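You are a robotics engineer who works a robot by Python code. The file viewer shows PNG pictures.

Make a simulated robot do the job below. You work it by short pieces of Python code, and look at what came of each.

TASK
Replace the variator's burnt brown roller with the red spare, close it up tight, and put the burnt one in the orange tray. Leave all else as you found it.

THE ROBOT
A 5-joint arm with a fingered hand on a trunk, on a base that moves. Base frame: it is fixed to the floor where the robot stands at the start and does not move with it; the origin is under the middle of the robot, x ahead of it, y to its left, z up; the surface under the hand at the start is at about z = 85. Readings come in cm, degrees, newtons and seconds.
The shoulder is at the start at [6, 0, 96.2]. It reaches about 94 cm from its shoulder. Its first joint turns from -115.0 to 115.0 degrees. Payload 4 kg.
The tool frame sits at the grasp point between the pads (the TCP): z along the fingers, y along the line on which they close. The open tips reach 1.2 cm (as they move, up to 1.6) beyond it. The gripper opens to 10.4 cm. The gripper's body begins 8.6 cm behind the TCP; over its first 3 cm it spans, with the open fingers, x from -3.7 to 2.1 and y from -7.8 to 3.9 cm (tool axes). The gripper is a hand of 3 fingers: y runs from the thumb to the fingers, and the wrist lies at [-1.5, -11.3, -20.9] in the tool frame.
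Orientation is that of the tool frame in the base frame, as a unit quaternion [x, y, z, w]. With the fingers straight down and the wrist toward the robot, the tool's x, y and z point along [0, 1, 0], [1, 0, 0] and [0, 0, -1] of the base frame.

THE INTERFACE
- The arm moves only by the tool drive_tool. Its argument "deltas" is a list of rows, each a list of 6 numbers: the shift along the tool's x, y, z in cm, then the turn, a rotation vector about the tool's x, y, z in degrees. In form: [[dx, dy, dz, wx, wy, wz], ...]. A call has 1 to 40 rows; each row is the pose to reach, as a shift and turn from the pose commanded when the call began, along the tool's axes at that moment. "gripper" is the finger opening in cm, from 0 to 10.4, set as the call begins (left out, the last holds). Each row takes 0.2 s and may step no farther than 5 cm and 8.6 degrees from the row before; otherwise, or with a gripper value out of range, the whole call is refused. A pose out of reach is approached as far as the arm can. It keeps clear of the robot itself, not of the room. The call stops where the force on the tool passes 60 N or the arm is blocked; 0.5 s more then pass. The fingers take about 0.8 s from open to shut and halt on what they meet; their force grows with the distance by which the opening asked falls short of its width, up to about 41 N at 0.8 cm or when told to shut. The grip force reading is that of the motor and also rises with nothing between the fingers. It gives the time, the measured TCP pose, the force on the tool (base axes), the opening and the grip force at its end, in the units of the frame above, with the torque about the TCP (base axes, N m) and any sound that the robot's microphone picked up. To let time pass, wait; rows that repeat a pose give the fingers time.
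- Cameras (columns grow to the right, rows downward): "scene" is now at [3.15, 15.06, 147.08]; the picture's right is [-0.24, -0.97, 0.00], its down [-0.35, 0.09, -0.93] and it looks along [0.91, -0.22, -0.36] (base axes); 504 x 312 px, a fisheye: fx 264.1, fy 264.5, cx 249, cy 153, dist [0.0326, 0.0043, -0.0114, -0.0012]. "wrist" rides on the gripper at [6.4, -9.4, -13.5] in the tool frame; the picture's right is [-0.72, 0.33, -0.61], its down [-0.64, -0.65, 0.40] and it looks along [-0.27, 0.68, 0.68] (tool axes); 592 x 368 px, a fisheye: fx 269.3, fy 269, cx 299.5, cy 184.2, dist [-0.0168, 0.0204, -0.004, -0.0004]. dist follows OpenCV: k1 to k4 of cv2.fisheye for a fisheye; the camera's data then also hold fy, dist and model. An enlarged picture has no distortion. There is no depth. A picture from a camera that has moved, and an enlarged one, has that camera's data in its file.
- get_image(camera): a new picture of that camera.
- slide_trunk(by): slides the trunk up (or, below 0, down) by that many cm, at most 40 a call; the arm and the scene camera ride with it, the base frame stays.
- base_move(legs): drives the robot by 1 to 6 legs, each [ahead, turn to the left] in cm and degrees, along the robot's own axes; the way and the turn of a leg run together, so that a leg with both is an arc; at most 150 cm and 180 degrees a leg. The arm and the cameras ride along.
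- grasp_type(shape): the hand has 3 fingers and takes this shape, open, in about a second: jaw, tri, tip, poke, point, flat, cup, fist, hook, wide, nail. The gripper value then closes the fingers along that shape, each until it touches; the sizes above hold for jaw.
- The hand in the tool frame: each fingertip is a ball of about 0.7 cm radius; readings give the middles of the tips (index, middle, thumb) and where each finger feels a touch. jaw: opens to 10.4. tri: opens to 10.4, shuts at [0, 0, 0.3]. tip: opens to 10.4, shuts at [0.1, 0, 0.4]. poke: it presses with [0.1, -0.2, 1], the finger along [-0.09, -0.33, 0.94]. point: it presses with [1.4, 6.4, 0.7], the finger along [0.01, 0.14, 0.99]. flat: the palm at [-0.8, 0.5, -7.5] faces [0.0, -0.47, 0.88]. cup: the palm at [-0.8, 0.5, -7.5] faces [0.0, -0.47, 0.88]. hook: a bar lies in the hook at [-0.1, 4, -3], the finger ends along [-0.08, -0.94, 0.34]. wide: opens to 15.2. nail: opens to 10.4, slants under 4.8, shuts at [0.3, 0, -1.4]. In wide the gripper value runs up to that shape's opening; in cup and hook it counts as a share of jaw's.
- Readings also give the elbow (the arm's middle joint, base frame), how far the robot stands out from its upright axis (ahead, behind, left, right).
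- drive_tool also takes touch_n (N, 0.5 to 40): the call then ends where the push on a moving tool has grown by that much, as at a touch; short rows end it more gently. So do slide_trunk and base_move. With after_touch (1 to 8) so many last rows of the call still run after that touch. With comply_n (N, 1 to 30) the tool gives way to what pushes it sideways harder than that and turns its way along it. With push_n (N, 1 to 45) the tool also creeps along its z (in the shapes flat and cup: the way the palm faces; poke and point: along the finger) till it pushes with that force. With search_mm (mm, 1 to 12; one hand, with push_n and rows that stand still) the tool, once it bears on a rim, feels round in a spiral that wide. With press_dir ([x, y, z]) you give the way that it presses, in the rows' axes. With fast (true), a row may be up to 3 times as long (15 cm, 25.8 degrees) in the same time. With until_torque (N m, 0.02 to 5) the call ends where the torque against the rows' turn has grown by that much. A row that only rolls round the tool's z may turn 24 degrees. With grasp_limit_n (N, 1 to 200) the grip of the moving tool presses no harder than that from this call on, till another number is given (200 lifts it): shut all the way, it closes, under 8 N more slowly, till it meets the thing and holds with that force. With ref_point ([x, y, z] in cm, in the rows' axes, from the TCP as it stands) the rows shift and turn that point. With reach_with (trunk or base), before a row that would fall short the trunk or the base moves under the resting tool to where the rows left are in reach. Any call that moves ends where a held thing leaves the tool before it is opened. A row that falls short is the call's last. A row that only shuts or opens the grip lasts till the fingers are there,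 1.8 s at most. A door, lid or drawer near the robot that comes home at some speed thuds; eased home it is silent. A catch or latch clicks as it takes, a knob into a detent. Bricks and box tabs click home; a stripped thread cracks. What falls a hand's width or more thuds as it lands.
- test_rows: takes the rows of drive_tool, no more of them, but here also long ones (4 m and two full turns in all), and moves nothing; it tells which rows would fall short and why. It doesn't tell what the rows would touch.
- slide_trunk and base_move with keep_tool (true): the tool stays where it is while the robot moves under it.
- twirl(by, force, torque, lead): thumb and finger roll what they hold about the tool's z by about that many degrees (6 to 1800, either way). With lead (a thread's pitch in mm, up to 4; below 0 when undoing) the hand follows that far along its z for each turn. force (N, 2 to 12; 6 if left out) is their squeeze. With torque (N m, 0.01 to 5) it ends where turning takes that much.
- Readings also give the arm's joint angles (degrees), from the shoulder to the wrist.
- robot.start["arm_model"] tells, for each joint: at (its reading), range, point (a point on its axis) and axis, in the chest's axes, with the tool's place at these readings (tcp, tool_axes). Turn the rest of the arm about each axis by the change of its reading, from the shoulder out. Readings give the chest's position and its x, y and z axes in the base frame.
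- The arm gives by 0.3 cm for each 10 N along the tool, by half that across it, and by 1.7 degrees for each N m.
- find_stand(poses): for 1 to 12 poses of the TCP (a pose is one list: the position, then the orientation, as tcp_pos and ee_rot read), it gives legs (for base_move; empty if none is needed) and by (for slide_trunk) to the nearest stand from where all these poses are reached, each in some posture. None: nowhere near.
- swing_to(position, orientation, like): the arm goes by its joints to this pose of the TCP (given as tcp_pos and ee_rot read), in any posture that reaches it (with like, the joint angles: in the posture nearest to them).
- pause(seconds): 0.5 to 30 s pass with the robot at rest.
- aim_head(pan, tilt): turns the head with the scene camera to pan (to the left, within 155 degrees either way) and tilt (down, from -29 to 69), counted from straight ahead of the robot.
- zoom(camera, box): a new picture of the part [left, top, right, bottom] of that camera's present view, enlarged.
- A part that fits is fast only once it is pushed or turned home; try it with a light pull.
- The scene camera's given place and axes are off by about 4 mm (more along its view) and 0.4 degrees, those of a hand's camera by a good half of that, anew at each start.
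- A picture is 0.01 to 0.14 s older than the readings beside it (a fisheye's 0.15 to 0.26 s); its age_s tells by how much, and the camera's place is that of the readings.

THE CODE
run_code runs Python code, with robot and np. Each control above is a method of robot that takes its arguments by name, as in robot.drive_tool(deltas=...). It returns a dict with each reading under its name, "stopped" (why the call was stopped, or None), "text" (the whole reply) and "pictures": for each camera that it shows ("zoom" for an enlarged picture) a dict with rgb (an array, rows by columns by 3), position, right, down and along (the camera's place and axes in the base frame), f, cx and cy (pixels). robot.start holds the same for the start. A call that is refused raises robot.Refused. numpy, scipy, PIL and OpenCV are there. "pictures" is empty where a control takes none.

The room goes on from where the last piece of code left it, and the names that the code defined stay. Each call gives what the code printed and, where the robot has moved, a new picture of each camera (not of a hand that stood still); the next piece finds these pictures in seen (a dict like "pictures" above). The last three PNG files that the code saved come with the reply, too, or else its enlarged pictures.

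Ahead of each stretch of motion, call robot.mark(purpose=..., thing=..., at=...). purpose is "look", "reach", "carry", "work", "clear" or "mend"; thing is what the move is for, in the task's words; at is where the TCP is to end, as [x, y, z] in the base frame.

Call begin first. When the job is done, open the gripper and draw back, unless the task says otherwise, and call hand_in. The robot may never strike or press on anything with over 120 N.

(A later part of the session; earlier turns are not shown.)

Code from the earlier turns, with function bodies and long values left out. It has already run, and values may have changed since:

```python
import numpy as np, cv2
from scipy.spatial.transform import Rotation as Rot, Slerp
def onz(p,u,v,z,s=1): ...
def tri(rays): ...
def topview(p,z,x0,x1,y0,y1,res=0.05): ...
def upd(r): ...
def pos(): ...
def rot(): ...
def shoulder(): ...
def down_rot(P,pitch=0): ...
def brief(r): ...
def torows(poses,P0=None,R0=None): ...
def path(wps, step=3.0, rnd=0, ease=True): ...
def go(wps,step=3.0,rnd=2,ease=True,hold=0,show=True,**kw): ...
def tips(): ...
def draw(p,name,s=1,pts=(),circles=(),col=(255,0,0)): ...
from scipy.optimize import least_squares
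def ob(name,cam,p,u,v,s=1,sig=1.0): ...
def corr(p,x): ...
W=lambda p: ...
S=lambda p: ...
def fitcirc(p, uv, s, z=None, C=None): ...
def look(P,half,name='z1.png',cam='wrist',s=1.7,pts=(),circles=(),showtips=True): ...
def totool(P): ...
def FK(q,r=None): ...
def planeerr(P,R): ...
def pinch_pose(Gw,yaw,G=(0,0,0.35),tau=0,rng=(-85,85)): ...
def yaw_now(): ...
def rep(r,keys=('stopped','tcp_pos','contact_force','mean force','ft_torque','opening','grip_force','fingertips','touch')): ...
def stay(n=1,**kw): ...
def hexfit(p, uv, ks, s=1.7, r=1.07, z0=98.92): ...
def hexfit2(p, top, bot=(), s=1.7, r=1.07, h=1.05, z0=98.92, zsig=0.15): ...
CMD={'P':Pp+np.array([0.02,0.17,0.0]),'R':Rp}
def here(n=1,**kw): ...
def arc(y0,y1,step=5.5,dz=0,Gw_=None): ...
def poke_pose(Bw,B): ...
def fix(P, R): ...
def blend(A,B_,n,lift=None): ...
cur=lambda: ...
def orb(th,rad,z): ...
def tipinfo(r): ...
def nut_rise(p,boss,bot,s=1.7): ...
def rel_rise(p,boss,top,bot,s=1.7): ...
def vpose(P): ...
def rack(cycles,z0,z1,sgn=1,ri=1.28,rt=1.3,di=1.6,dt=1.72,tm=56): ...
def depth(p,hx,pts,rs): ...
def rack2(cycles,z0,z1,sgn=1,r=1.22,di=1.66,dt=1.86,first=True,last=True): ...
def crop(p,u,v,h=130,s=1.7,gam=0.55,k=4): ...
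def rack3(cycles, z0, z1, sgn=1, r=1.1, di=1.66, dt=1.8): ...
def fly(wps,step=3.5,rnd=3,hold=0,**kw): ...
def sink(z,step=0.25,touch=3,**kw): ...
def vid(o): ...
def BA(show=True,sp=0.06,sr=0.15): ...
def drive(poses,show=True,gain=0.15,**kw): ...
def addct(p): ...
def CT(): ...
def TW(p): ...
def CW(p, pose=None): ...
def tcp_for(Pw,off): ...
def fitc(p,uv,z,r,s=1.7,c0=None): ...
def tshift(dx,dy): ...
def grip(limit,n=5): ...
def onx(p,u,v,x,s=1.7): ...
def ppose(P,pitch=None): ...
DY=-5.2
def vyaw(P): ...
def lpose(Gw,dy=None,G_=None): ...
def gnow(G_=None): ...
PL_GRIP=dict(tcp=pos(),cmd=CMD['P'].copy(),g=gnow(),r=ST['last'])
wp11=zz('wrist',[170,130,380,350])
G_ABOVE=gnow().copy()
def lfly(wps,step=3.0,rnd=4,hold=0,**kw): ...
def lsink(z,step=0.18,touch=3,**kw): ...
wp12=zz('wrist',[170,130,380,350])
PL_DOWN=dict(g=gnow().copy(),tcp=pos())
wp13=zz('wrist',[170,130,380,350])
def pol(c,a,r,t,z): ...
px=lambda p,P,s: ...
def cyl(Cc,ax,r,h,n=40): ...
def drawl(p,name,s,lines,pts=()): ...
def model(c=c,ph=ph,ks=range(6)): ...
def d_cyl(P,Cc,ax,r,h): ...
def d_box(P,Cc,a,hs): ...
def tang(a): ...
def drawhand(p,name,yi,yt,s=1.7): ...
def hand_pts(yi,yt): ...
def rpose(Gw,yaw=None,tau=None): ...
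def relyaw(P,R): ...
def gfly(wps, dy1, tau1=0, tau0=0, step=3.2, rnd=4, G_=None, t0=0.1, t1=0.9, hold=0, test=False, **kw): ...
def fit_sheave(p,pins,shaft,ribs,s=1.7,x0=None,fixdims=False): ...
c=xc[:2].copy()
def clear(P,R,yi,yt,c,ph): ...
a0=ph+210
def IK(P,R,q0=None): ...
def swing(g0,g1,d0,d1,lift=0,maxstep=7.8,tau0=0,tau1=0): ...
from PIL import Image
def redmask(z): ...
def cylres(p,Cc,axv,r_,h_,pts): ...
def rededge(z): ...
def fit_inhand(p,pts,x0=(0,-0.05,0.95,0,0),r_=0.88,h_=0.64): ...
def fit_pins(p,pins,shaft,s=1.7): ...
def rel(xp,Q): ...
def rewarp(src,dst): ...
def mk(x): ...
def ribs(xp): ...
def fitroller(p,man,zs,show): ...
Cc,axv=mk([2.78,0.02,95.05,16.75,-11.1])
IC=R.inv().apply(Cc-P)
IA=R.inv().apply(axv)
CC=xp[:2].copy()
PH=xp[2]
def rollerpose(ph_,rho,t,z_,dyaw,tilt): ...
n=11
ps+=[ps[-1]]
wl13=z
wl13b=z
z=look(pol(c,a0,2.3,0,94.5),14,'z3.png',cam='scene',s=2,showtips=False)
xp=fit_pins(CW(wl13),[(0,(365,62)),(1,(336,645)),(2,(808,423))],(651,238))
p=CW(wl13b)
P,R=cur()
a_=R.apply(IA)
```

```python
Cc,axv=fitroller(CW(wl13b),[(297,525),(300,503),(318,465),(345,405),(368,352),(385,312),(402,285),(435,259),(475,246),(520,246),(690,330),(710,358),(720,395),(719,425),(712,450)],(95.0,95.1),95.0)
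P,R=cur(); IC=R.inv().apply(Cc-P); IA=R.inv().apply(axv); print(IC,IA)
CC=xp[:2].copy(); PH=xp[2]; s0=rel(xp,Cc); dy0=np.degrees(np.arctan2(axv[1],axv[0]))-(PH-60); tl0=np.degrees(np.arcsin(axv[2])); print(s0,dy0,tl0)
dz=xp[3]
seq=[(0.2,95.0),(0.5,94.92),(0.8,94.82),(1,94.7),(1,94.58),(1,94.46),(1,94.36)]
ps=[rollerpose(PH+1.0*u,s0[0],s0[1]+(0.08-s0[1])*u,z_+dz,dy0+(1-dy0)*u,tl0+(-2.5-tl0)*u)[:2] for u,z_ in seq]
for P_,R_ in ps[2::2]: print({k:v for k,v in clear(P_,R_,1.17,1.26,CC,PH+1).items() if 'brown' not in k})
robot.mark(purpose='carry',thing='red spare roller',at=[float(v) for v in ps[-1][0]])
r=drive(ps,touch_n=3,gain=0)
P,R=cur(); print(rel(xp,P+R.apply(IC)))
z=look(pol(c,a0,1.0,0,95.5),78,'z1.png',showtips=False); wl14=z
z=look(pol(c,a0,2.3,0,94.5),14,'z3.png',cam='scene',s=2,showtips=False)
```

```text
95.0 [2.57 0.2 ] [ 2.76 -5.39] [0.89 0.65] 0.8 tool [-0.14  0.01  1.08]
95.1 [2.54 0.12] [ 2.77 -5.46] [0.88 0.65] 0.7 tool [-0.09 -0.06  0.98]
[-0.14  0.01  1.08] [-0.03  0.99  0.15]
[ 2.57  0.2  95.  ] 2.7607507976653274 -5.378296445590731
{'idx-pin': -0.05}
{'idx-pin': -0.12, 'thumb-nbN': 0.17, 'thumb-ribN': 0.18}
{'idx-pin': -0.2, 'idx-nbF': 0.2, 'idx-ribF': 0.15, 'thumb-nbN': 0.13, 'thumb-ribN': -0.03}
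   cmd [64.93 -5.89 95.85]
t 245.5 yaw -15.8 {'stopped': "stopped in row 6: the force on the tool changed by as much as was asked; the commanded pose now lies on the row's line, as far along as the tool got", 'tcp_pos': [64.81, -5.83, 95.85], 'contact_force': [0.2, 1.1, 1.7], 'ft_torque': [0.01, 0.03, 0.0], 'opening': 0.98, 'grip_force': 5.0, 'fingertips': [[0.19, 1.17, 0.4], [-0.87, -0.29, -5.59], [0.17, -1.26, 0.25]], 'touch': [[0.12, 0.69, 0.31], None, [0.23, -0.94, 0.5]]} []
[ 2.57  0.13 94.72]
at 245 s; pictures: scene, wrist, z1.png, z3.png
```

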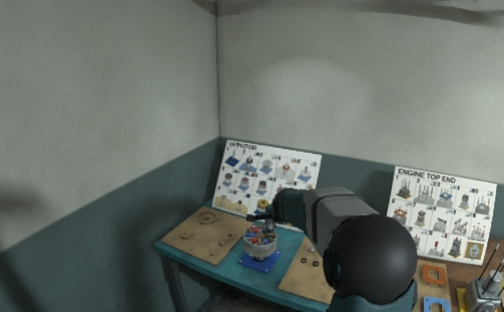

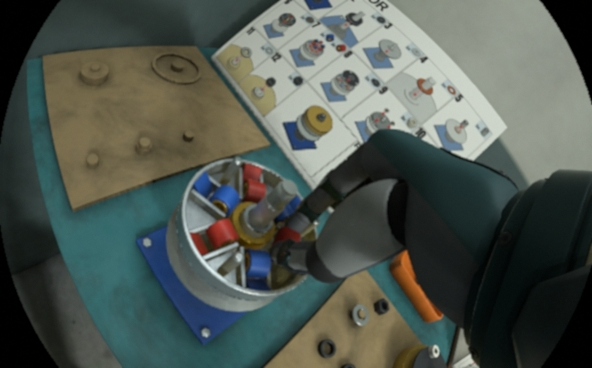

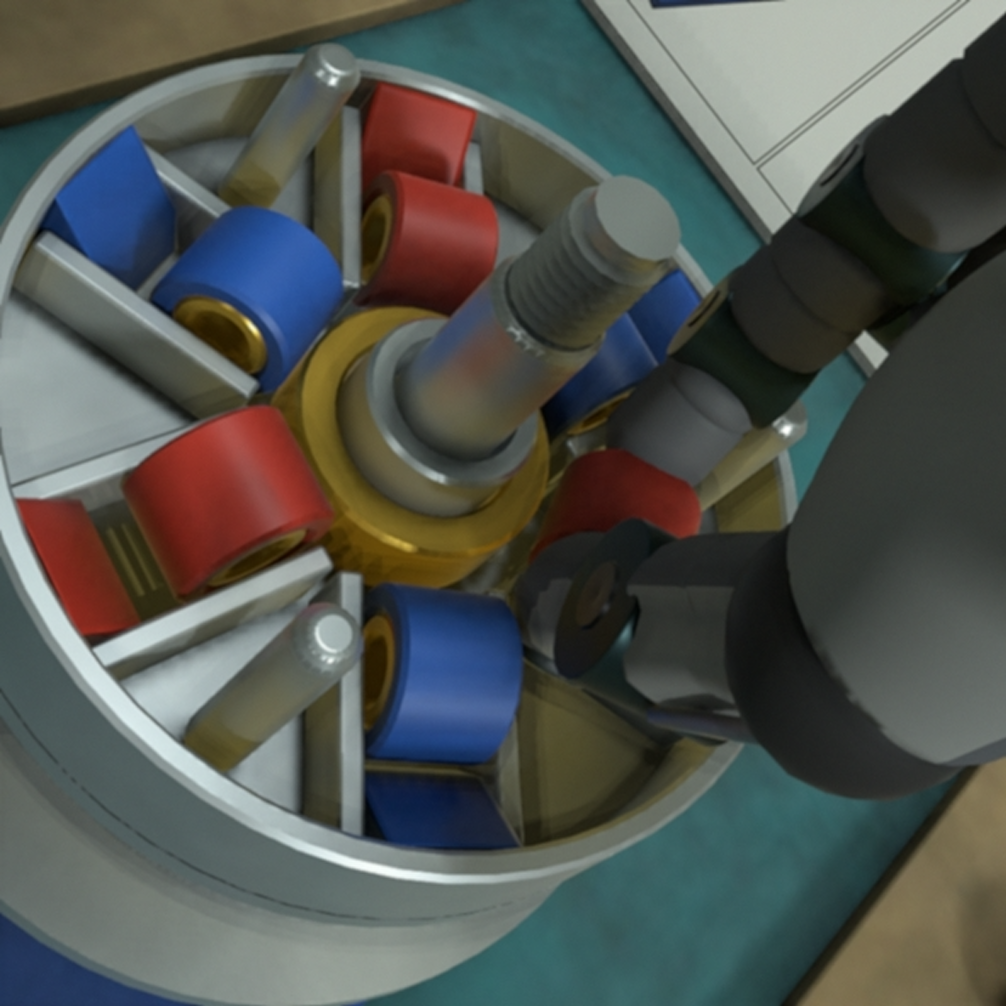

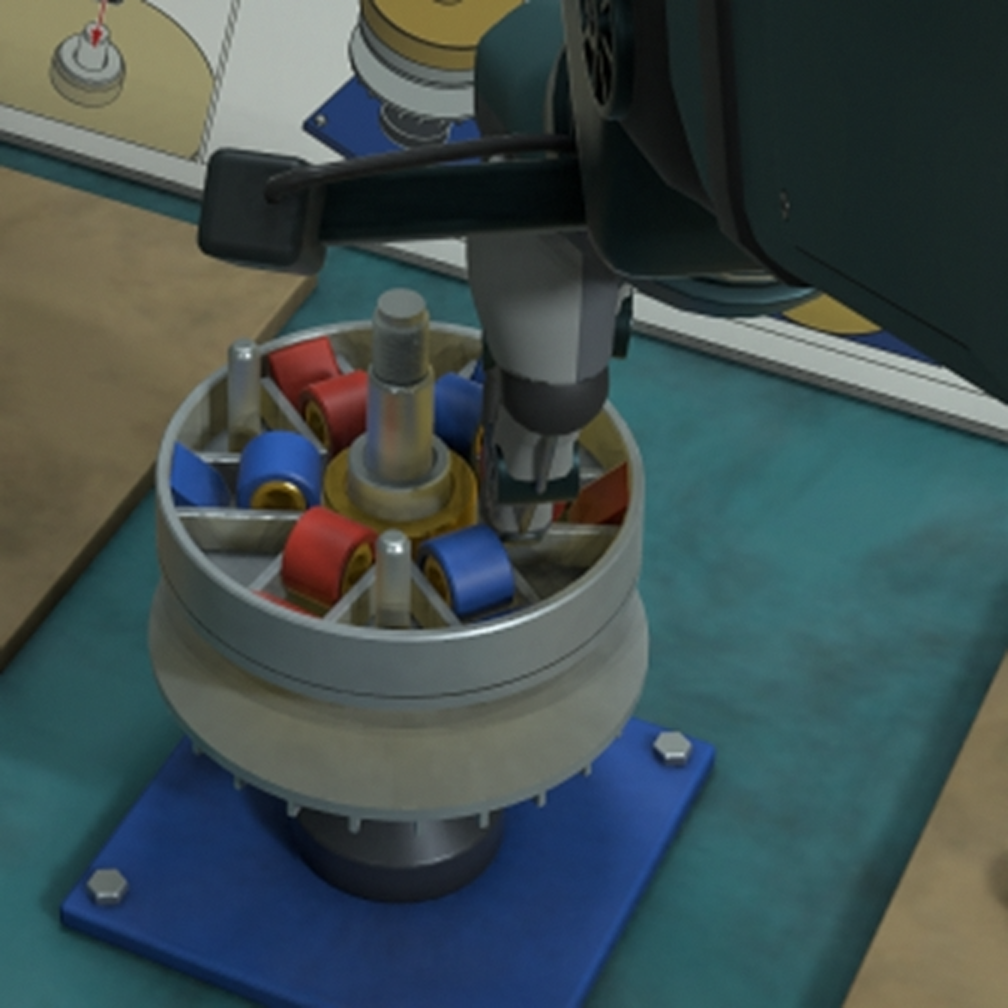

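```python
robot.mark(purpose='clear',thing='red spare roller',at=[float(v) for v in CMD['P']+[0,0,0.15]])
P,R=cur()
r=drive([(P,R),(P,R),(P+[0,0,0.12],R),(P+[0,0,0.15],R),(P+[0,0,0.15],R)],gripper=1.5,gain=0)
z=look(pol(c,a0,1.0,0,95.5),78,'z1.png',showtips=False); wl15=z
z=look(pol(CC,255,2.6,0,94.8),26,None); wl15b=z
Image.fromarray(cv2.resize(np.clip(z['rgb']*1.5,0,255).astype(np.uint8),None,fx=1.7,fy=1.7,interpolation=cv2.INTER_CUBIC)).save('z2.png')
```

```text
err [ 0.04  0.01 -0.07] [-0.02 -0.16 -0.22]
t 247.2 yaw -15.8 {'tcp_pos': [64.97, -5.88, 95.93], 'contact_force': [-0.2, -0.5, 0.3], 'ft_torque': [0.0, -0.01, -0.01], 'opening': 1.46, 'grip_force': 0.1, 'fingertips': [[0.08, 1.38, 0.46], [-0.83, -0.28, -5.31], [0.0, -1.65, 0.37]]} []
at 247 s; pictures: scene, wrist, z1.png, z2.png
```

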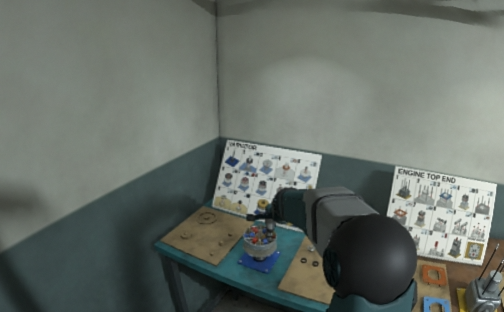

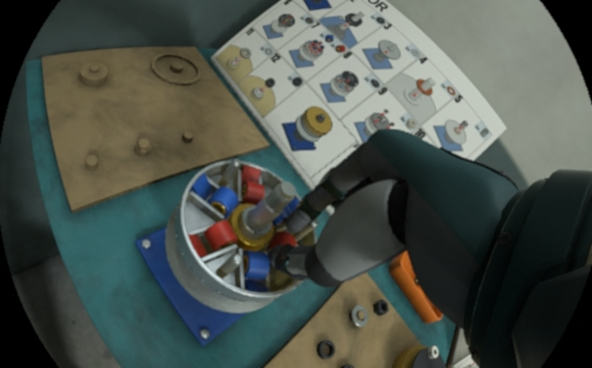

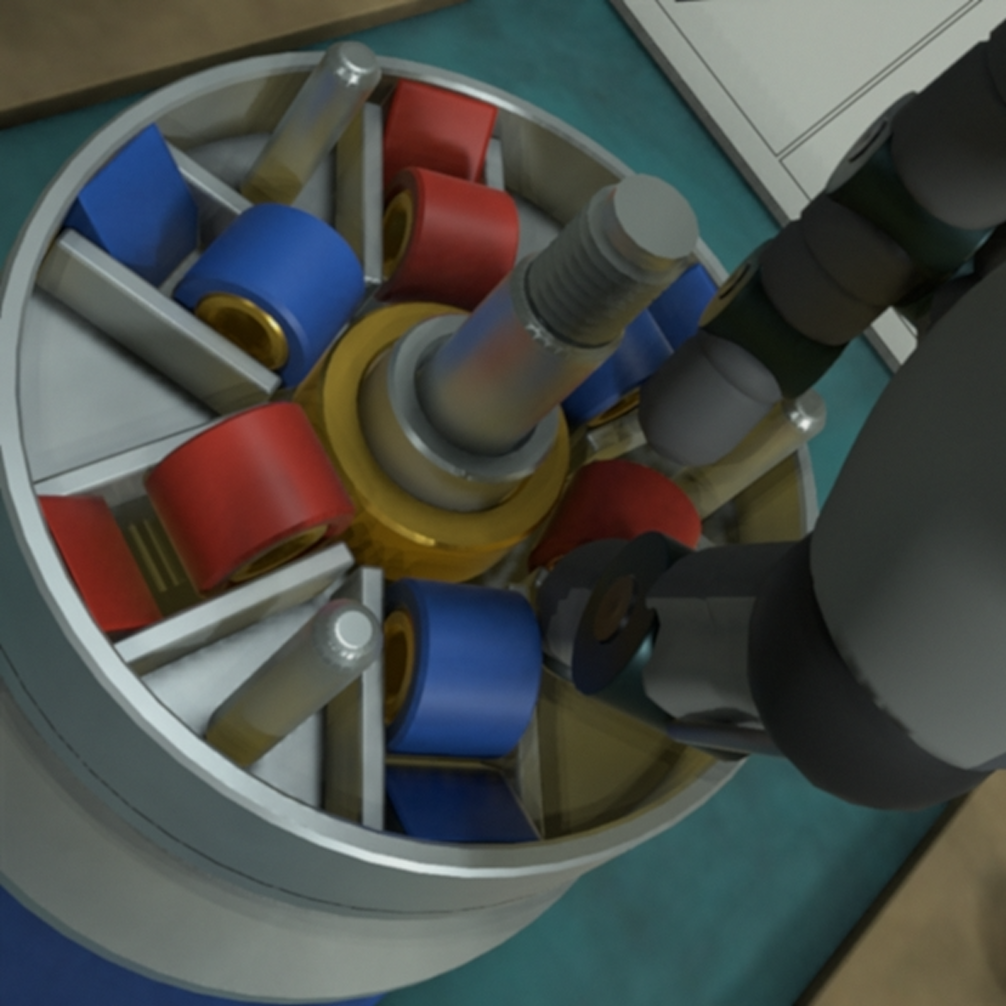

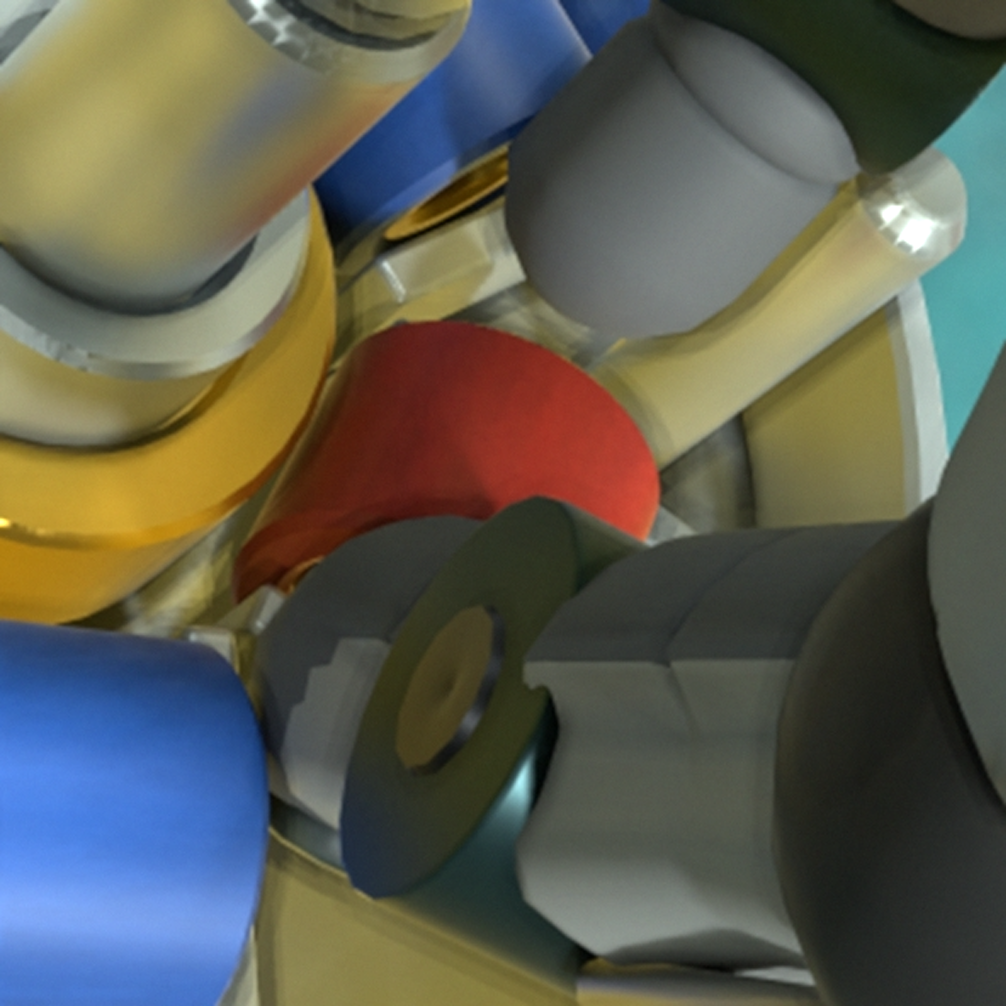

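```python
xp=fit_pins(CW(wl15),[(0,(356,60)),(1,(351,629)),(2,(806,412))],(656,216)); aa=xp[2]+210
Cc,axv=fitroller(CW(wl15b),[(236,595),(236,565),(250,535),(285,470),(330,385),(350,355),(385,330),(430,321),(480,327),(540,347),(595,385),(635,430),(657,475),(658,505),(648,535)],(94.3,94.5,94.7),94.3)
print(PL_DOWN.keys(), PL_DOWN['g'], PL_GRIP.keys(), PL_GRIP['g'], DY, G_ABOVE)
z=look(np.array([54.7,-32.48,88.5]),16,'z2.png',cam='scene',s=2,showtips=False)
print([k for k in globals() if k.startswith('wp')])
```

```text
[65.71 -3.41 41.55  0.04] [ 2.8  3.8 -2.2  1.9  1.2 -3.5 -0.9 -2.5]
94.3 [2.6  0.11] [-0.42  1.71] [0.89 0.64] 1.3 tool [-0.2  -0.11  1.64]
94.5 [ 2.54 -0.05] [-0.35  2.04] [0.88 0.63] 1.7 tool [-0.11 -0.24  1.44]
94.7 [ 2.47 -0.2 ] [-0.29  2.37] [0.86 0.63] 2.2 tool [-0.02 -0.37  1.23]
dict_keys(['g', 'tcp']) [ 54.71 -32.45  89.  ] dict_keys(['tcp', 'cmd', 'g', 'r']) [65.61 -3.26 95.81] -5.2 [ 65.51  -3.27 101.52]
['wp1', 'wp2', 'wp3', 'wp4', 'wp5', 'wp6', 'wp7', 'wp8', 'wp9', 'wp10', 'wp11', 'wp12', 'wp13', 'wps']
at 247 s; pictures: z1.png, z2.png
```

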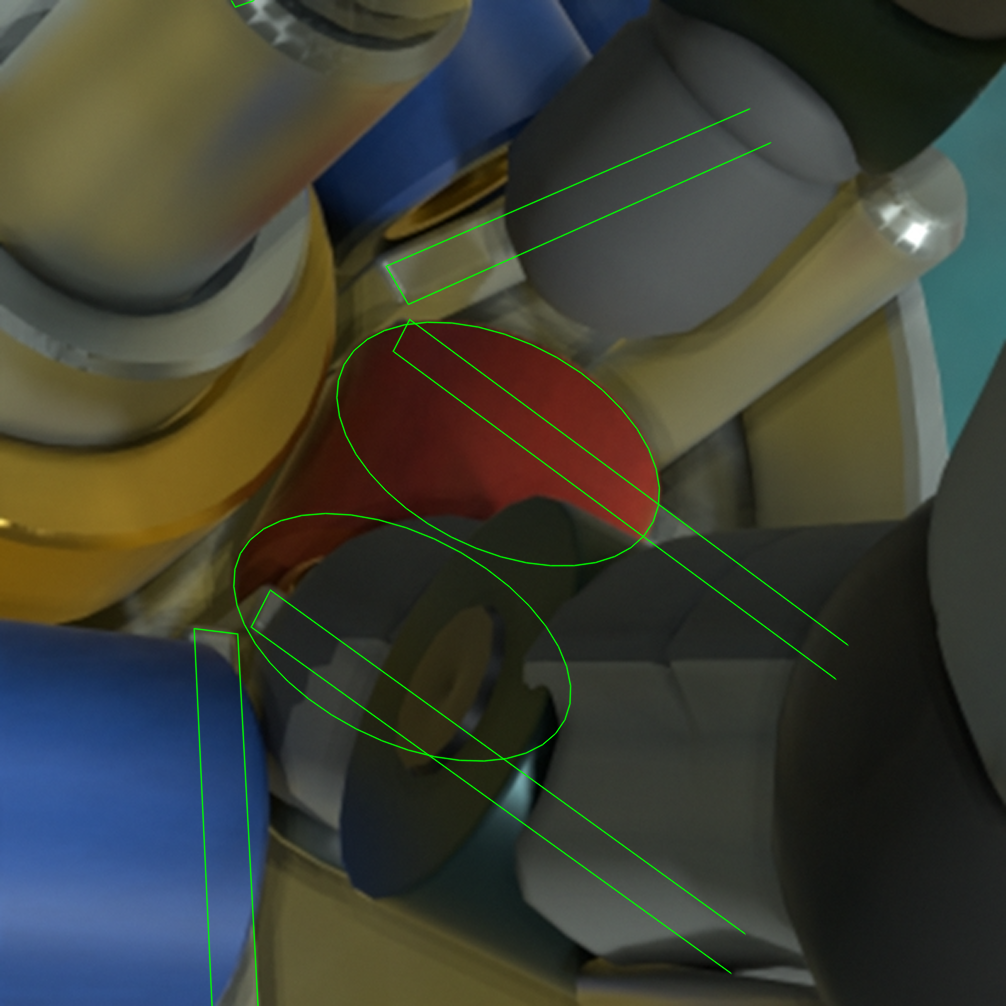

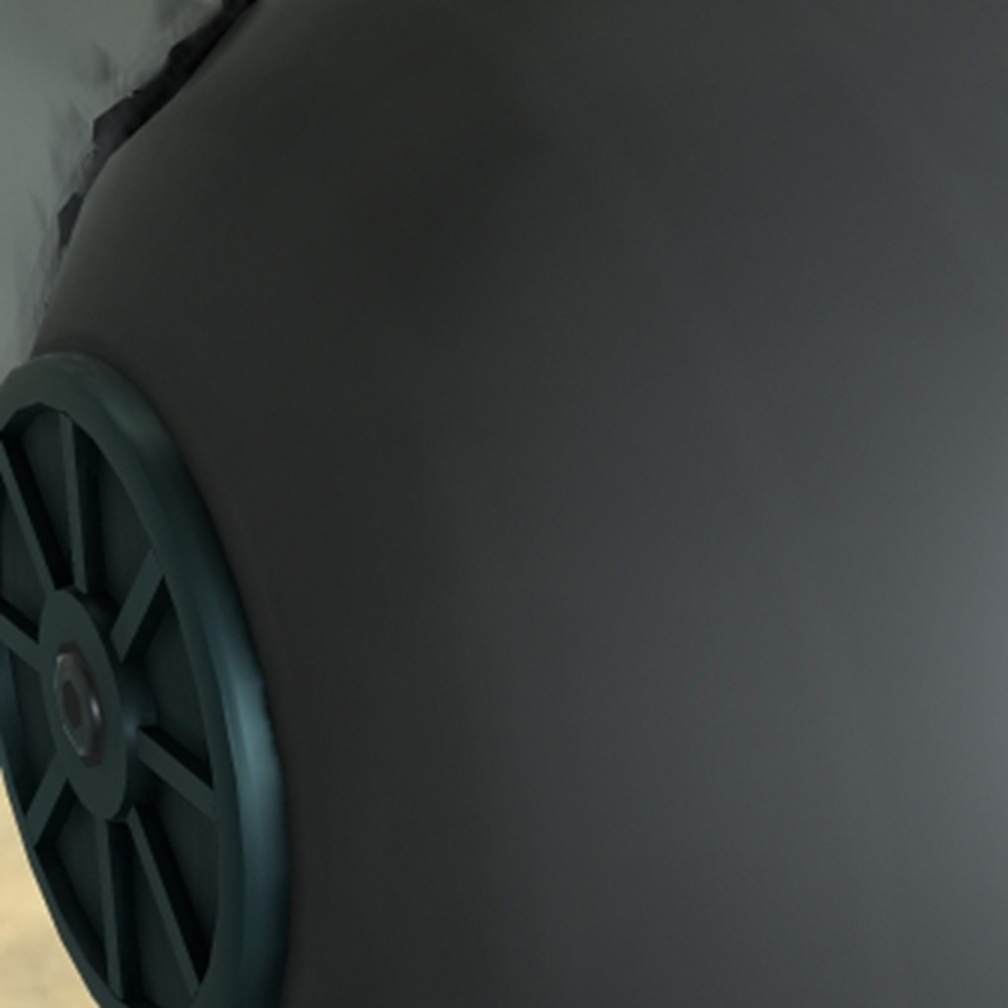

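```python
for i,k in enumerate(['wp11','wp12','wp13']):
    z=globals()[k]; print(k,z['rgb'].shape,z['position'],z['f']); draw(z,f'z{i+1}.png',1.7)
```

```text
wp11 (592, 592, 3) [ 56.9    3.65 114.67] 586.5
wp12 (592, 592, 3) [ 51.01 -22.29 102.13] 586.5
wp13 (592, 592, 3) [ 50.97 -22.31 102.09] 586.5
at 247 s; pictures: z1.png, z2.png, z3.png
```

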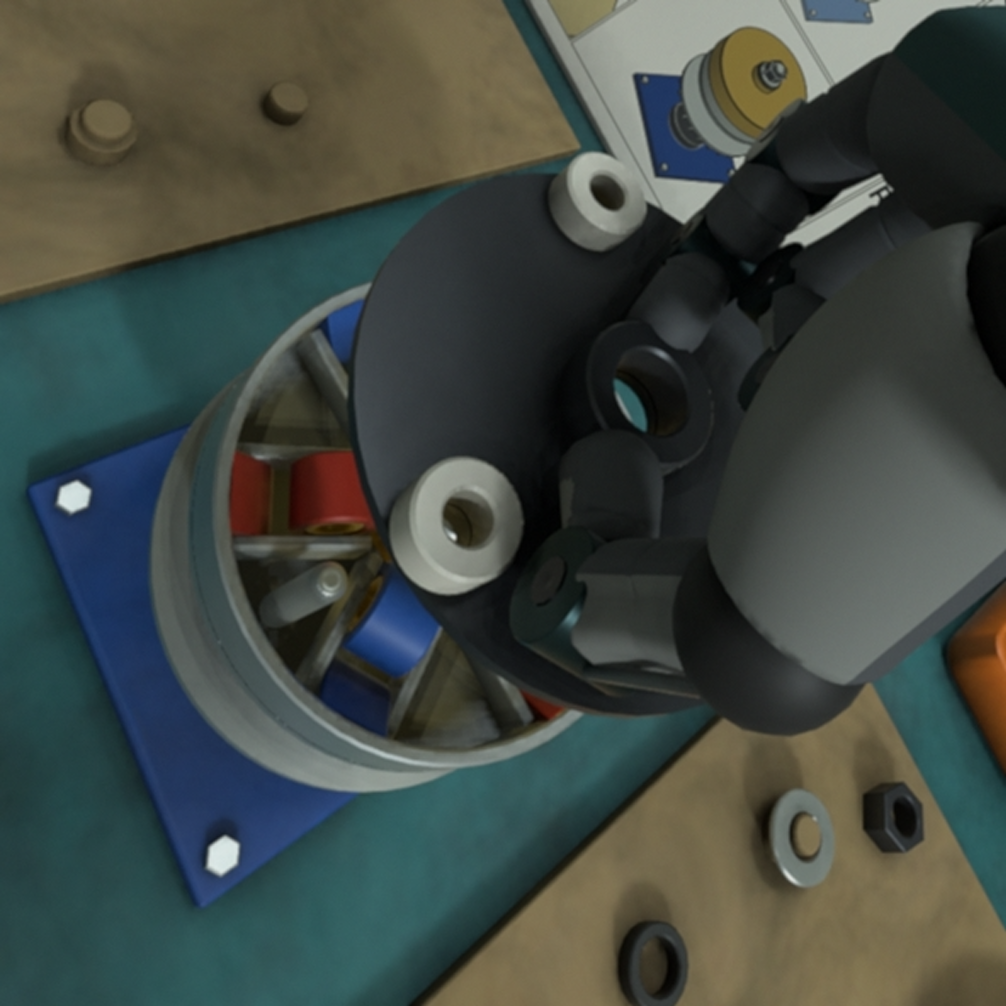

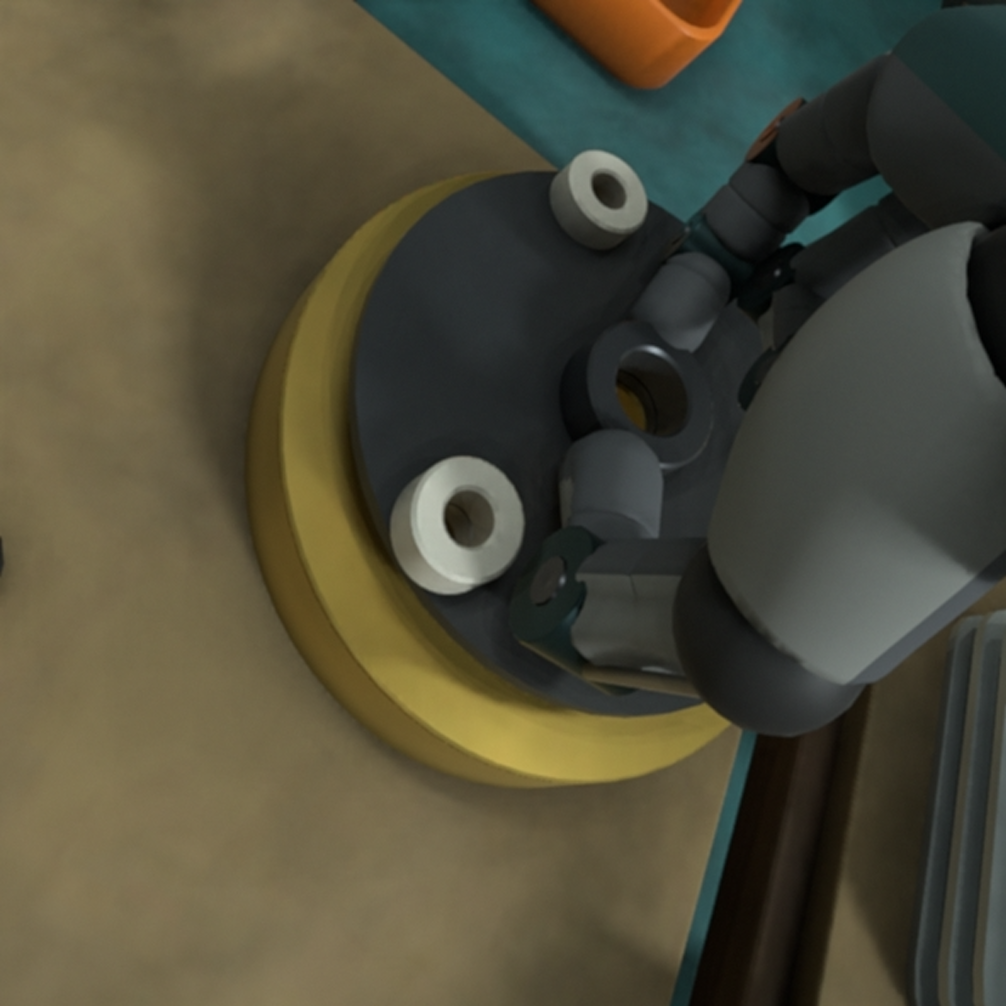

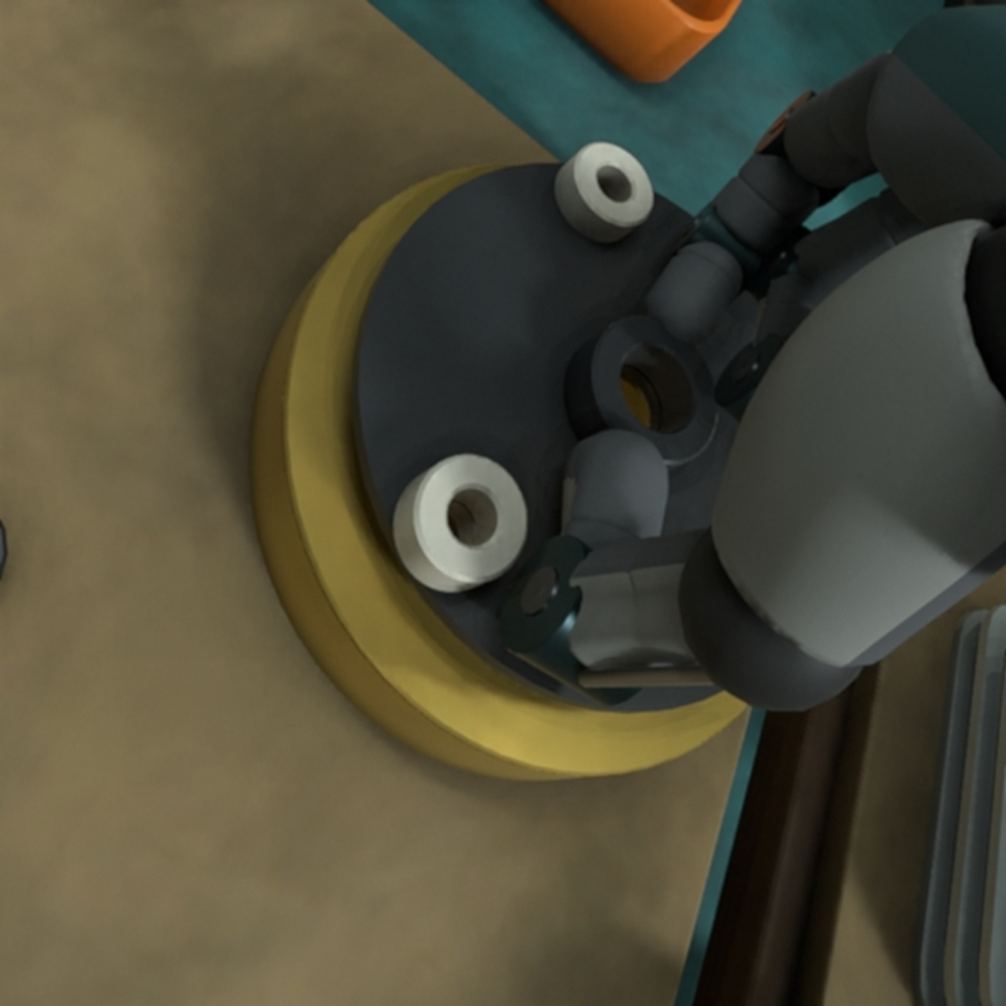

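```python
def bushang(p,b0,b1,hub,z0):
    f=lambda x: np.r_[px(p,pol(x[:2],x[2],3.98,0,x[3]),1.7)-b0,px(p,pol(x[:2],x[2]+120,3.98,0,x[3]),1.7)-b1,px(p,np.r_[x[:2],x[3]+0.21],1.7)-hub]
    o=least_squares(f,[*onz(p,*hub,z0,1.7)[:2],20,z0]); print(o.x,o.fun.round(1)); return o.x
x11=bushang(W(wp11),(607,192),(469,519),(652,390),102.05)
x12=bushang(W(wp12),(609,189),(469,518),(653,390),89.6)
x13=bushang(W(wp13),(615,184),(472,516),(657,387),89.6)
print(vyaw(G_ABOVE),vyaw(PL_DOWN['g']), x13[2]-vyaw(PL_DOWN['g'])+vyaw(G_ABOVE))
P,R=cur(); print(rel(xp,P+R.apply([0,-1.65,0.37])),rel(xp,P+R.apply([0.08,1.38,0.46])), rel([xp[0],xp[1],xp[2]-60,xp[3]],P+R.apply([0,-1.65,0.37])))
```

```text
[ 65.6   -3.28  24.82 101.95] [ 1.5 -1.3  1.   0.3 -2.6  0.8]
[ 54.88 -32.57  -6.07  89.36] [ 1.6 -0.5  0.6  0.7 -2.2 -0.4]
[ 54.79 -32.52  -6.42  89.56] [ 0.7 -0.2  0.3  0.3 -1.  -0.2]
-4.521489537693284 -35.06398020657546 24.127363177117427
[ 2.62 -1.56 95.41] [ 2.4   1.45 95.66] [ 2.67  1.49 95.41]
at 247 s; pictures: none, as the robot has not moved
```

```python
GTH=np.array([0,-1.65,0.37]); P,R=cur(); T0=P+R.apply(GTH); CC=xp[:2].copy(); PH=xp[2]
y=R.apply([0,1,0]); yw0=np.degrees(np.arctan2(y[1],y[0])); ta0=-np.degrees(np.arcsin(y[2])); print(yw0,ta0)
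def thumb_arc(da,yw,ta,T0=T0):
    return pinch_pose(np.r_[CC+Rot.from_euler('z',da,degrees=True).apply(np.r_[T0[:2]-CC,0])[:2],T0[2]],yw,GTH,tau=ta)[:2]
n=9; ps=[]
for i in range(1,n+1):
    u=i/n; u=0.4*u+0.6*(3*u*u-2*u**3)
    ps.append(thumb_arc(-18.5*u,yw0-11.5*u,ta0+(-9-ta0)*u))
for dph in (-15,-17): print(clear(*ps[-1],1.38,1.65,CC,PH+dph))
ps+=[ps[-1]]*2
robot.mark(purpose='mend',thing='variator pulley',at=[float(v) for v in ps[-1][0]])
r=drive(ps,touch_n=4,gain=0)
z=look(pol(c,a0,1.0,0,95.5),78,'z1.png',showtips=False); wl16=z
z=look(pol(c,a0,2.3,0,94.5),14,'z3.png',cam='scene',s=2,showtips=False)
```

```text
-16.0044436612329 -6.1107793858220285
{'idx-pin': 0.2, 'thumb-nbN': 0.01}
{'thumb-nbN': 0.09}
   err [-0.09  0.05 -0.15] [-0.02 -0.24 -0.25]
t 249.5 yaw -27.3 {'tcp_pos': [64.14, -5.34, 95.91], 'contact_force': [-0.8, -0.8, 0.2], 'mean force': [-0.21, -0.93, 1.07], 'ft_torque': [-0.02, 0.05, 0.03], 'opening': 1.2, 'grip_force': 0.2, 'fingertips': [[0.03, 1.41, 0.43], [-0.95, -0.3, -4.73], [-0.01, -1.4, 0.28]], 'touch': [None, None, [0.21, -1.76, 1.02]]} []
at 250 s; pictures: scene, wrist, z1.png, z3.png
```

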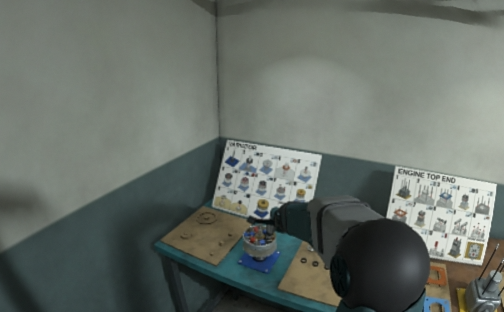

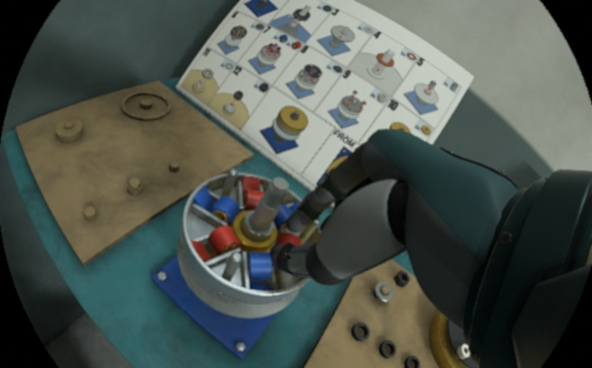

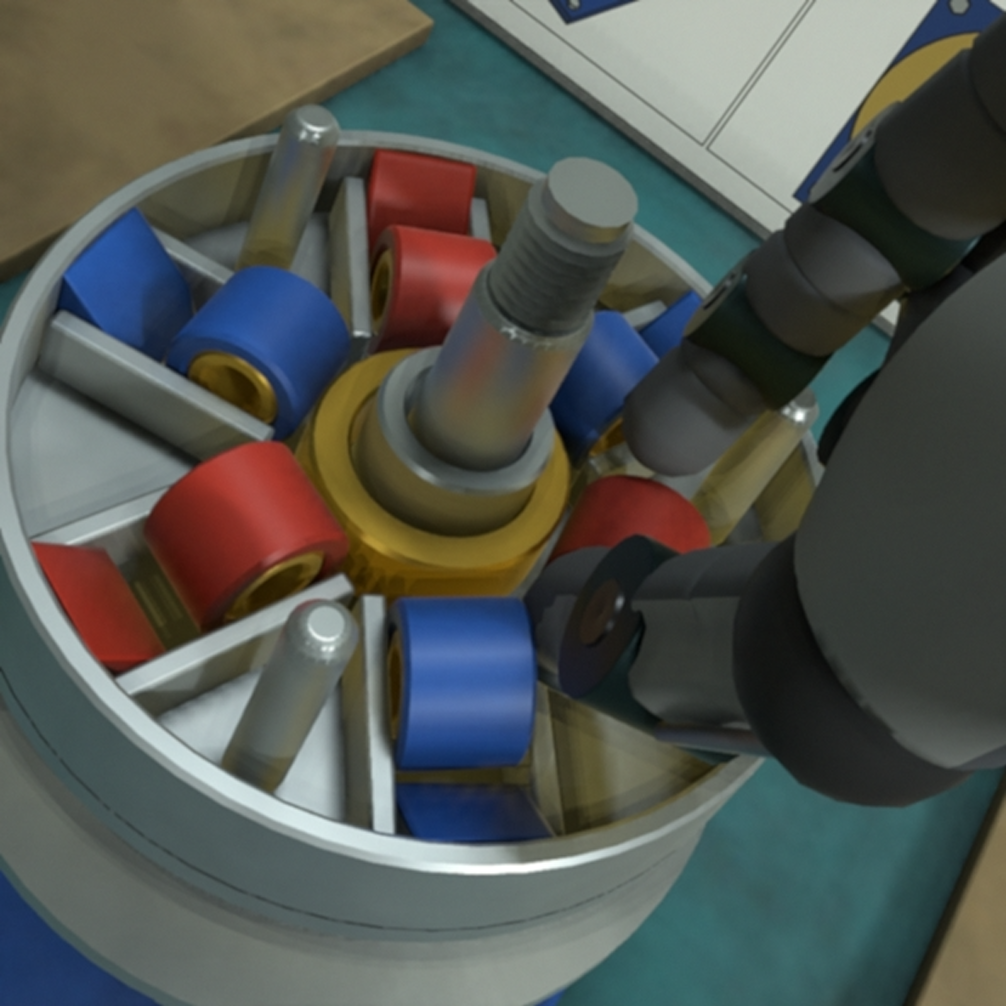

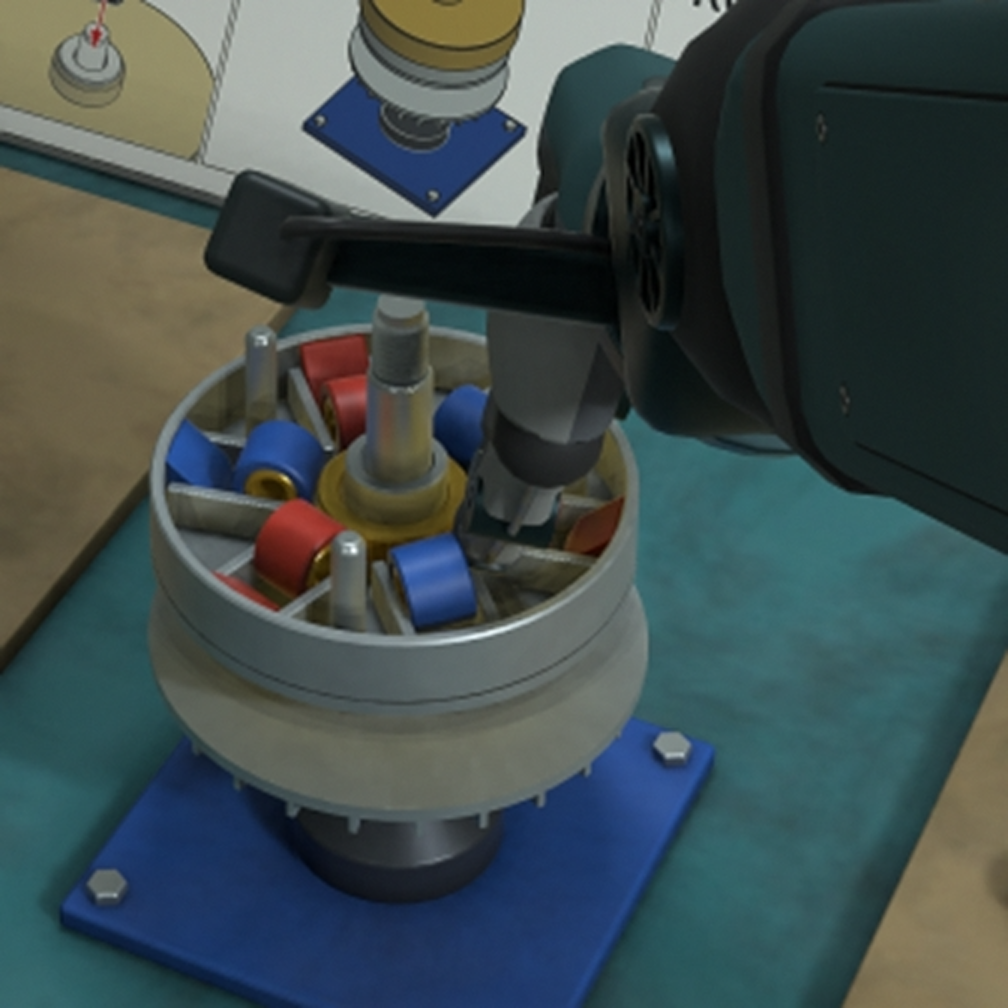

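```python
def fit_pins3(p,pins,s=1.7):
    f=lambda x: np.concatenate([px(p,pol(x[:2],x[2]+120*k,3.98,0,96.37+x[3]),s)-uv for k,uv in pins])
    o=least_squares(f,[65.6,-3.3,22,0]); print(o.x,o.fun.round(1)); return o.x
xq=fit_pins3(CW(wl16),[(0,(317,119)),(1,(323,625)),(2,(798,405))])
print(onz(CW(wl16),591,191,99.17+xq[3],1.7))
drawl(CW(wl16),'z2.png',1.7,ribs(xq))
```

```text
[65.59 -3.24 30.35  0.2 ] [ 1.6  3.  -2.2  0.7  1.3 -4. ]
[65.66 -3.36 99.37]
at 250 s; pictures: z2.png
```

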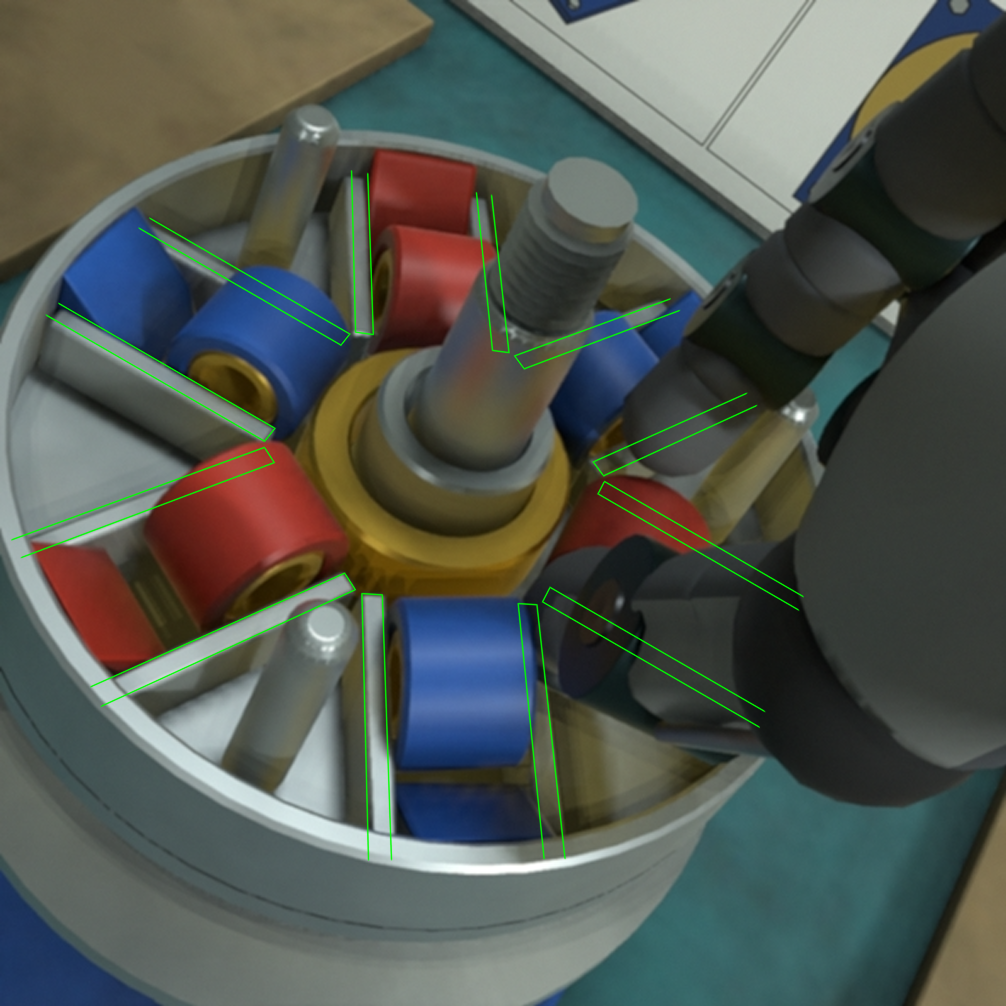

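```python
ps=[thumb_arc(-18.5-6.2*u,yw0-11.5-3*u,-9) for u in (0.25,0.55,0.85,1,1,1)]
print(clear(*ps[-1],1.41,1.4,CC,24.3))
r=drive(ps,touch_n=4,gain=0)
z=look(pol(c,a0,1.0,0,95.5),78,'z1.png',showtips=False); wl17=z
```

```text
{'thumb-nbN': -0.05}
   err [-0.03  0.05 -0.04] [-0.28 -0.02  0.02]
t 250.9 yaw -30.6 {'tcp_pos': [64.04, -5.12, 96.02], 'contact_force': [-0.3, -1.1, 0.4], 'mean force': [-0.64, -1.07, -0.04], 'ft_torque': [-0.04, 0.02, 0.0], 'opening': 1.53, 'grip_force': 0.2, 'fingertips': [[0.03, 1.41, 0.43], [-0.95, -0.3, -4.73], [-0.03, -1.58, 0.33]], 'touch': [[0.33, 1.75, 1.23], None, [0.43, -1.91, 1.03]]} []
at 251 s; pictures: scene, wrist, z1.png
```

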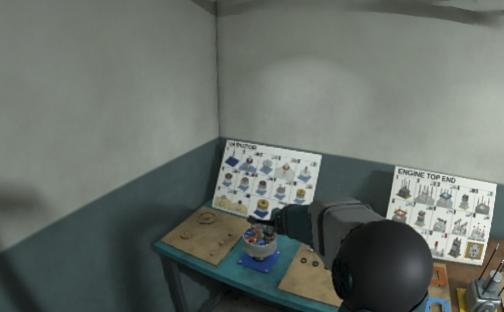

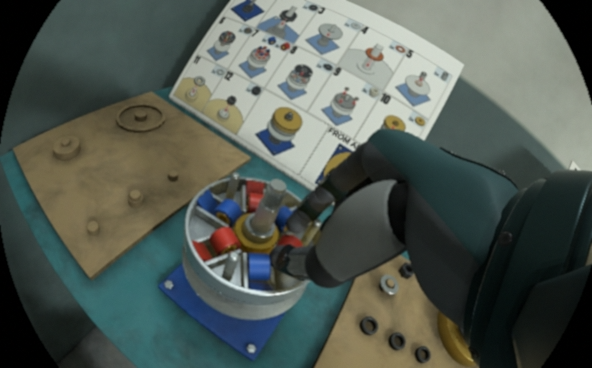

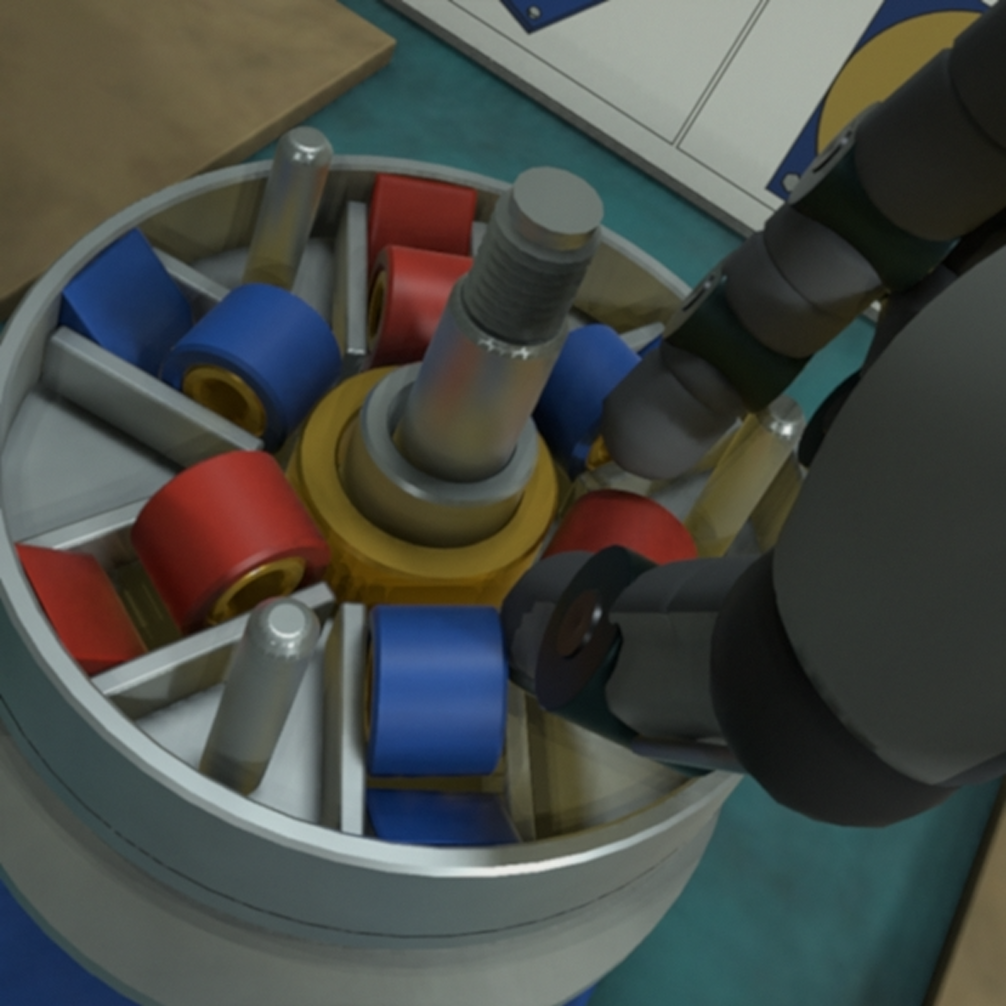

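```python
xq=fit_pins3(CW(wl17),[(0,(307,140)),(1,(286,621)),(2,(783,412))])
print(onz(CW(wl17),557,200,99.17+xq[3],1.7))
drawl(CW(wl17),'z2.png',1.7,ribs(xq))
```

```text
[65.65 -3.2  25.24  0.03] [ 1.3  0.8 -0.9  0.8 -0.1 -1.9]
[65.66 -3.34 99.2 ]
at 251 s; pictures: z2.png
```

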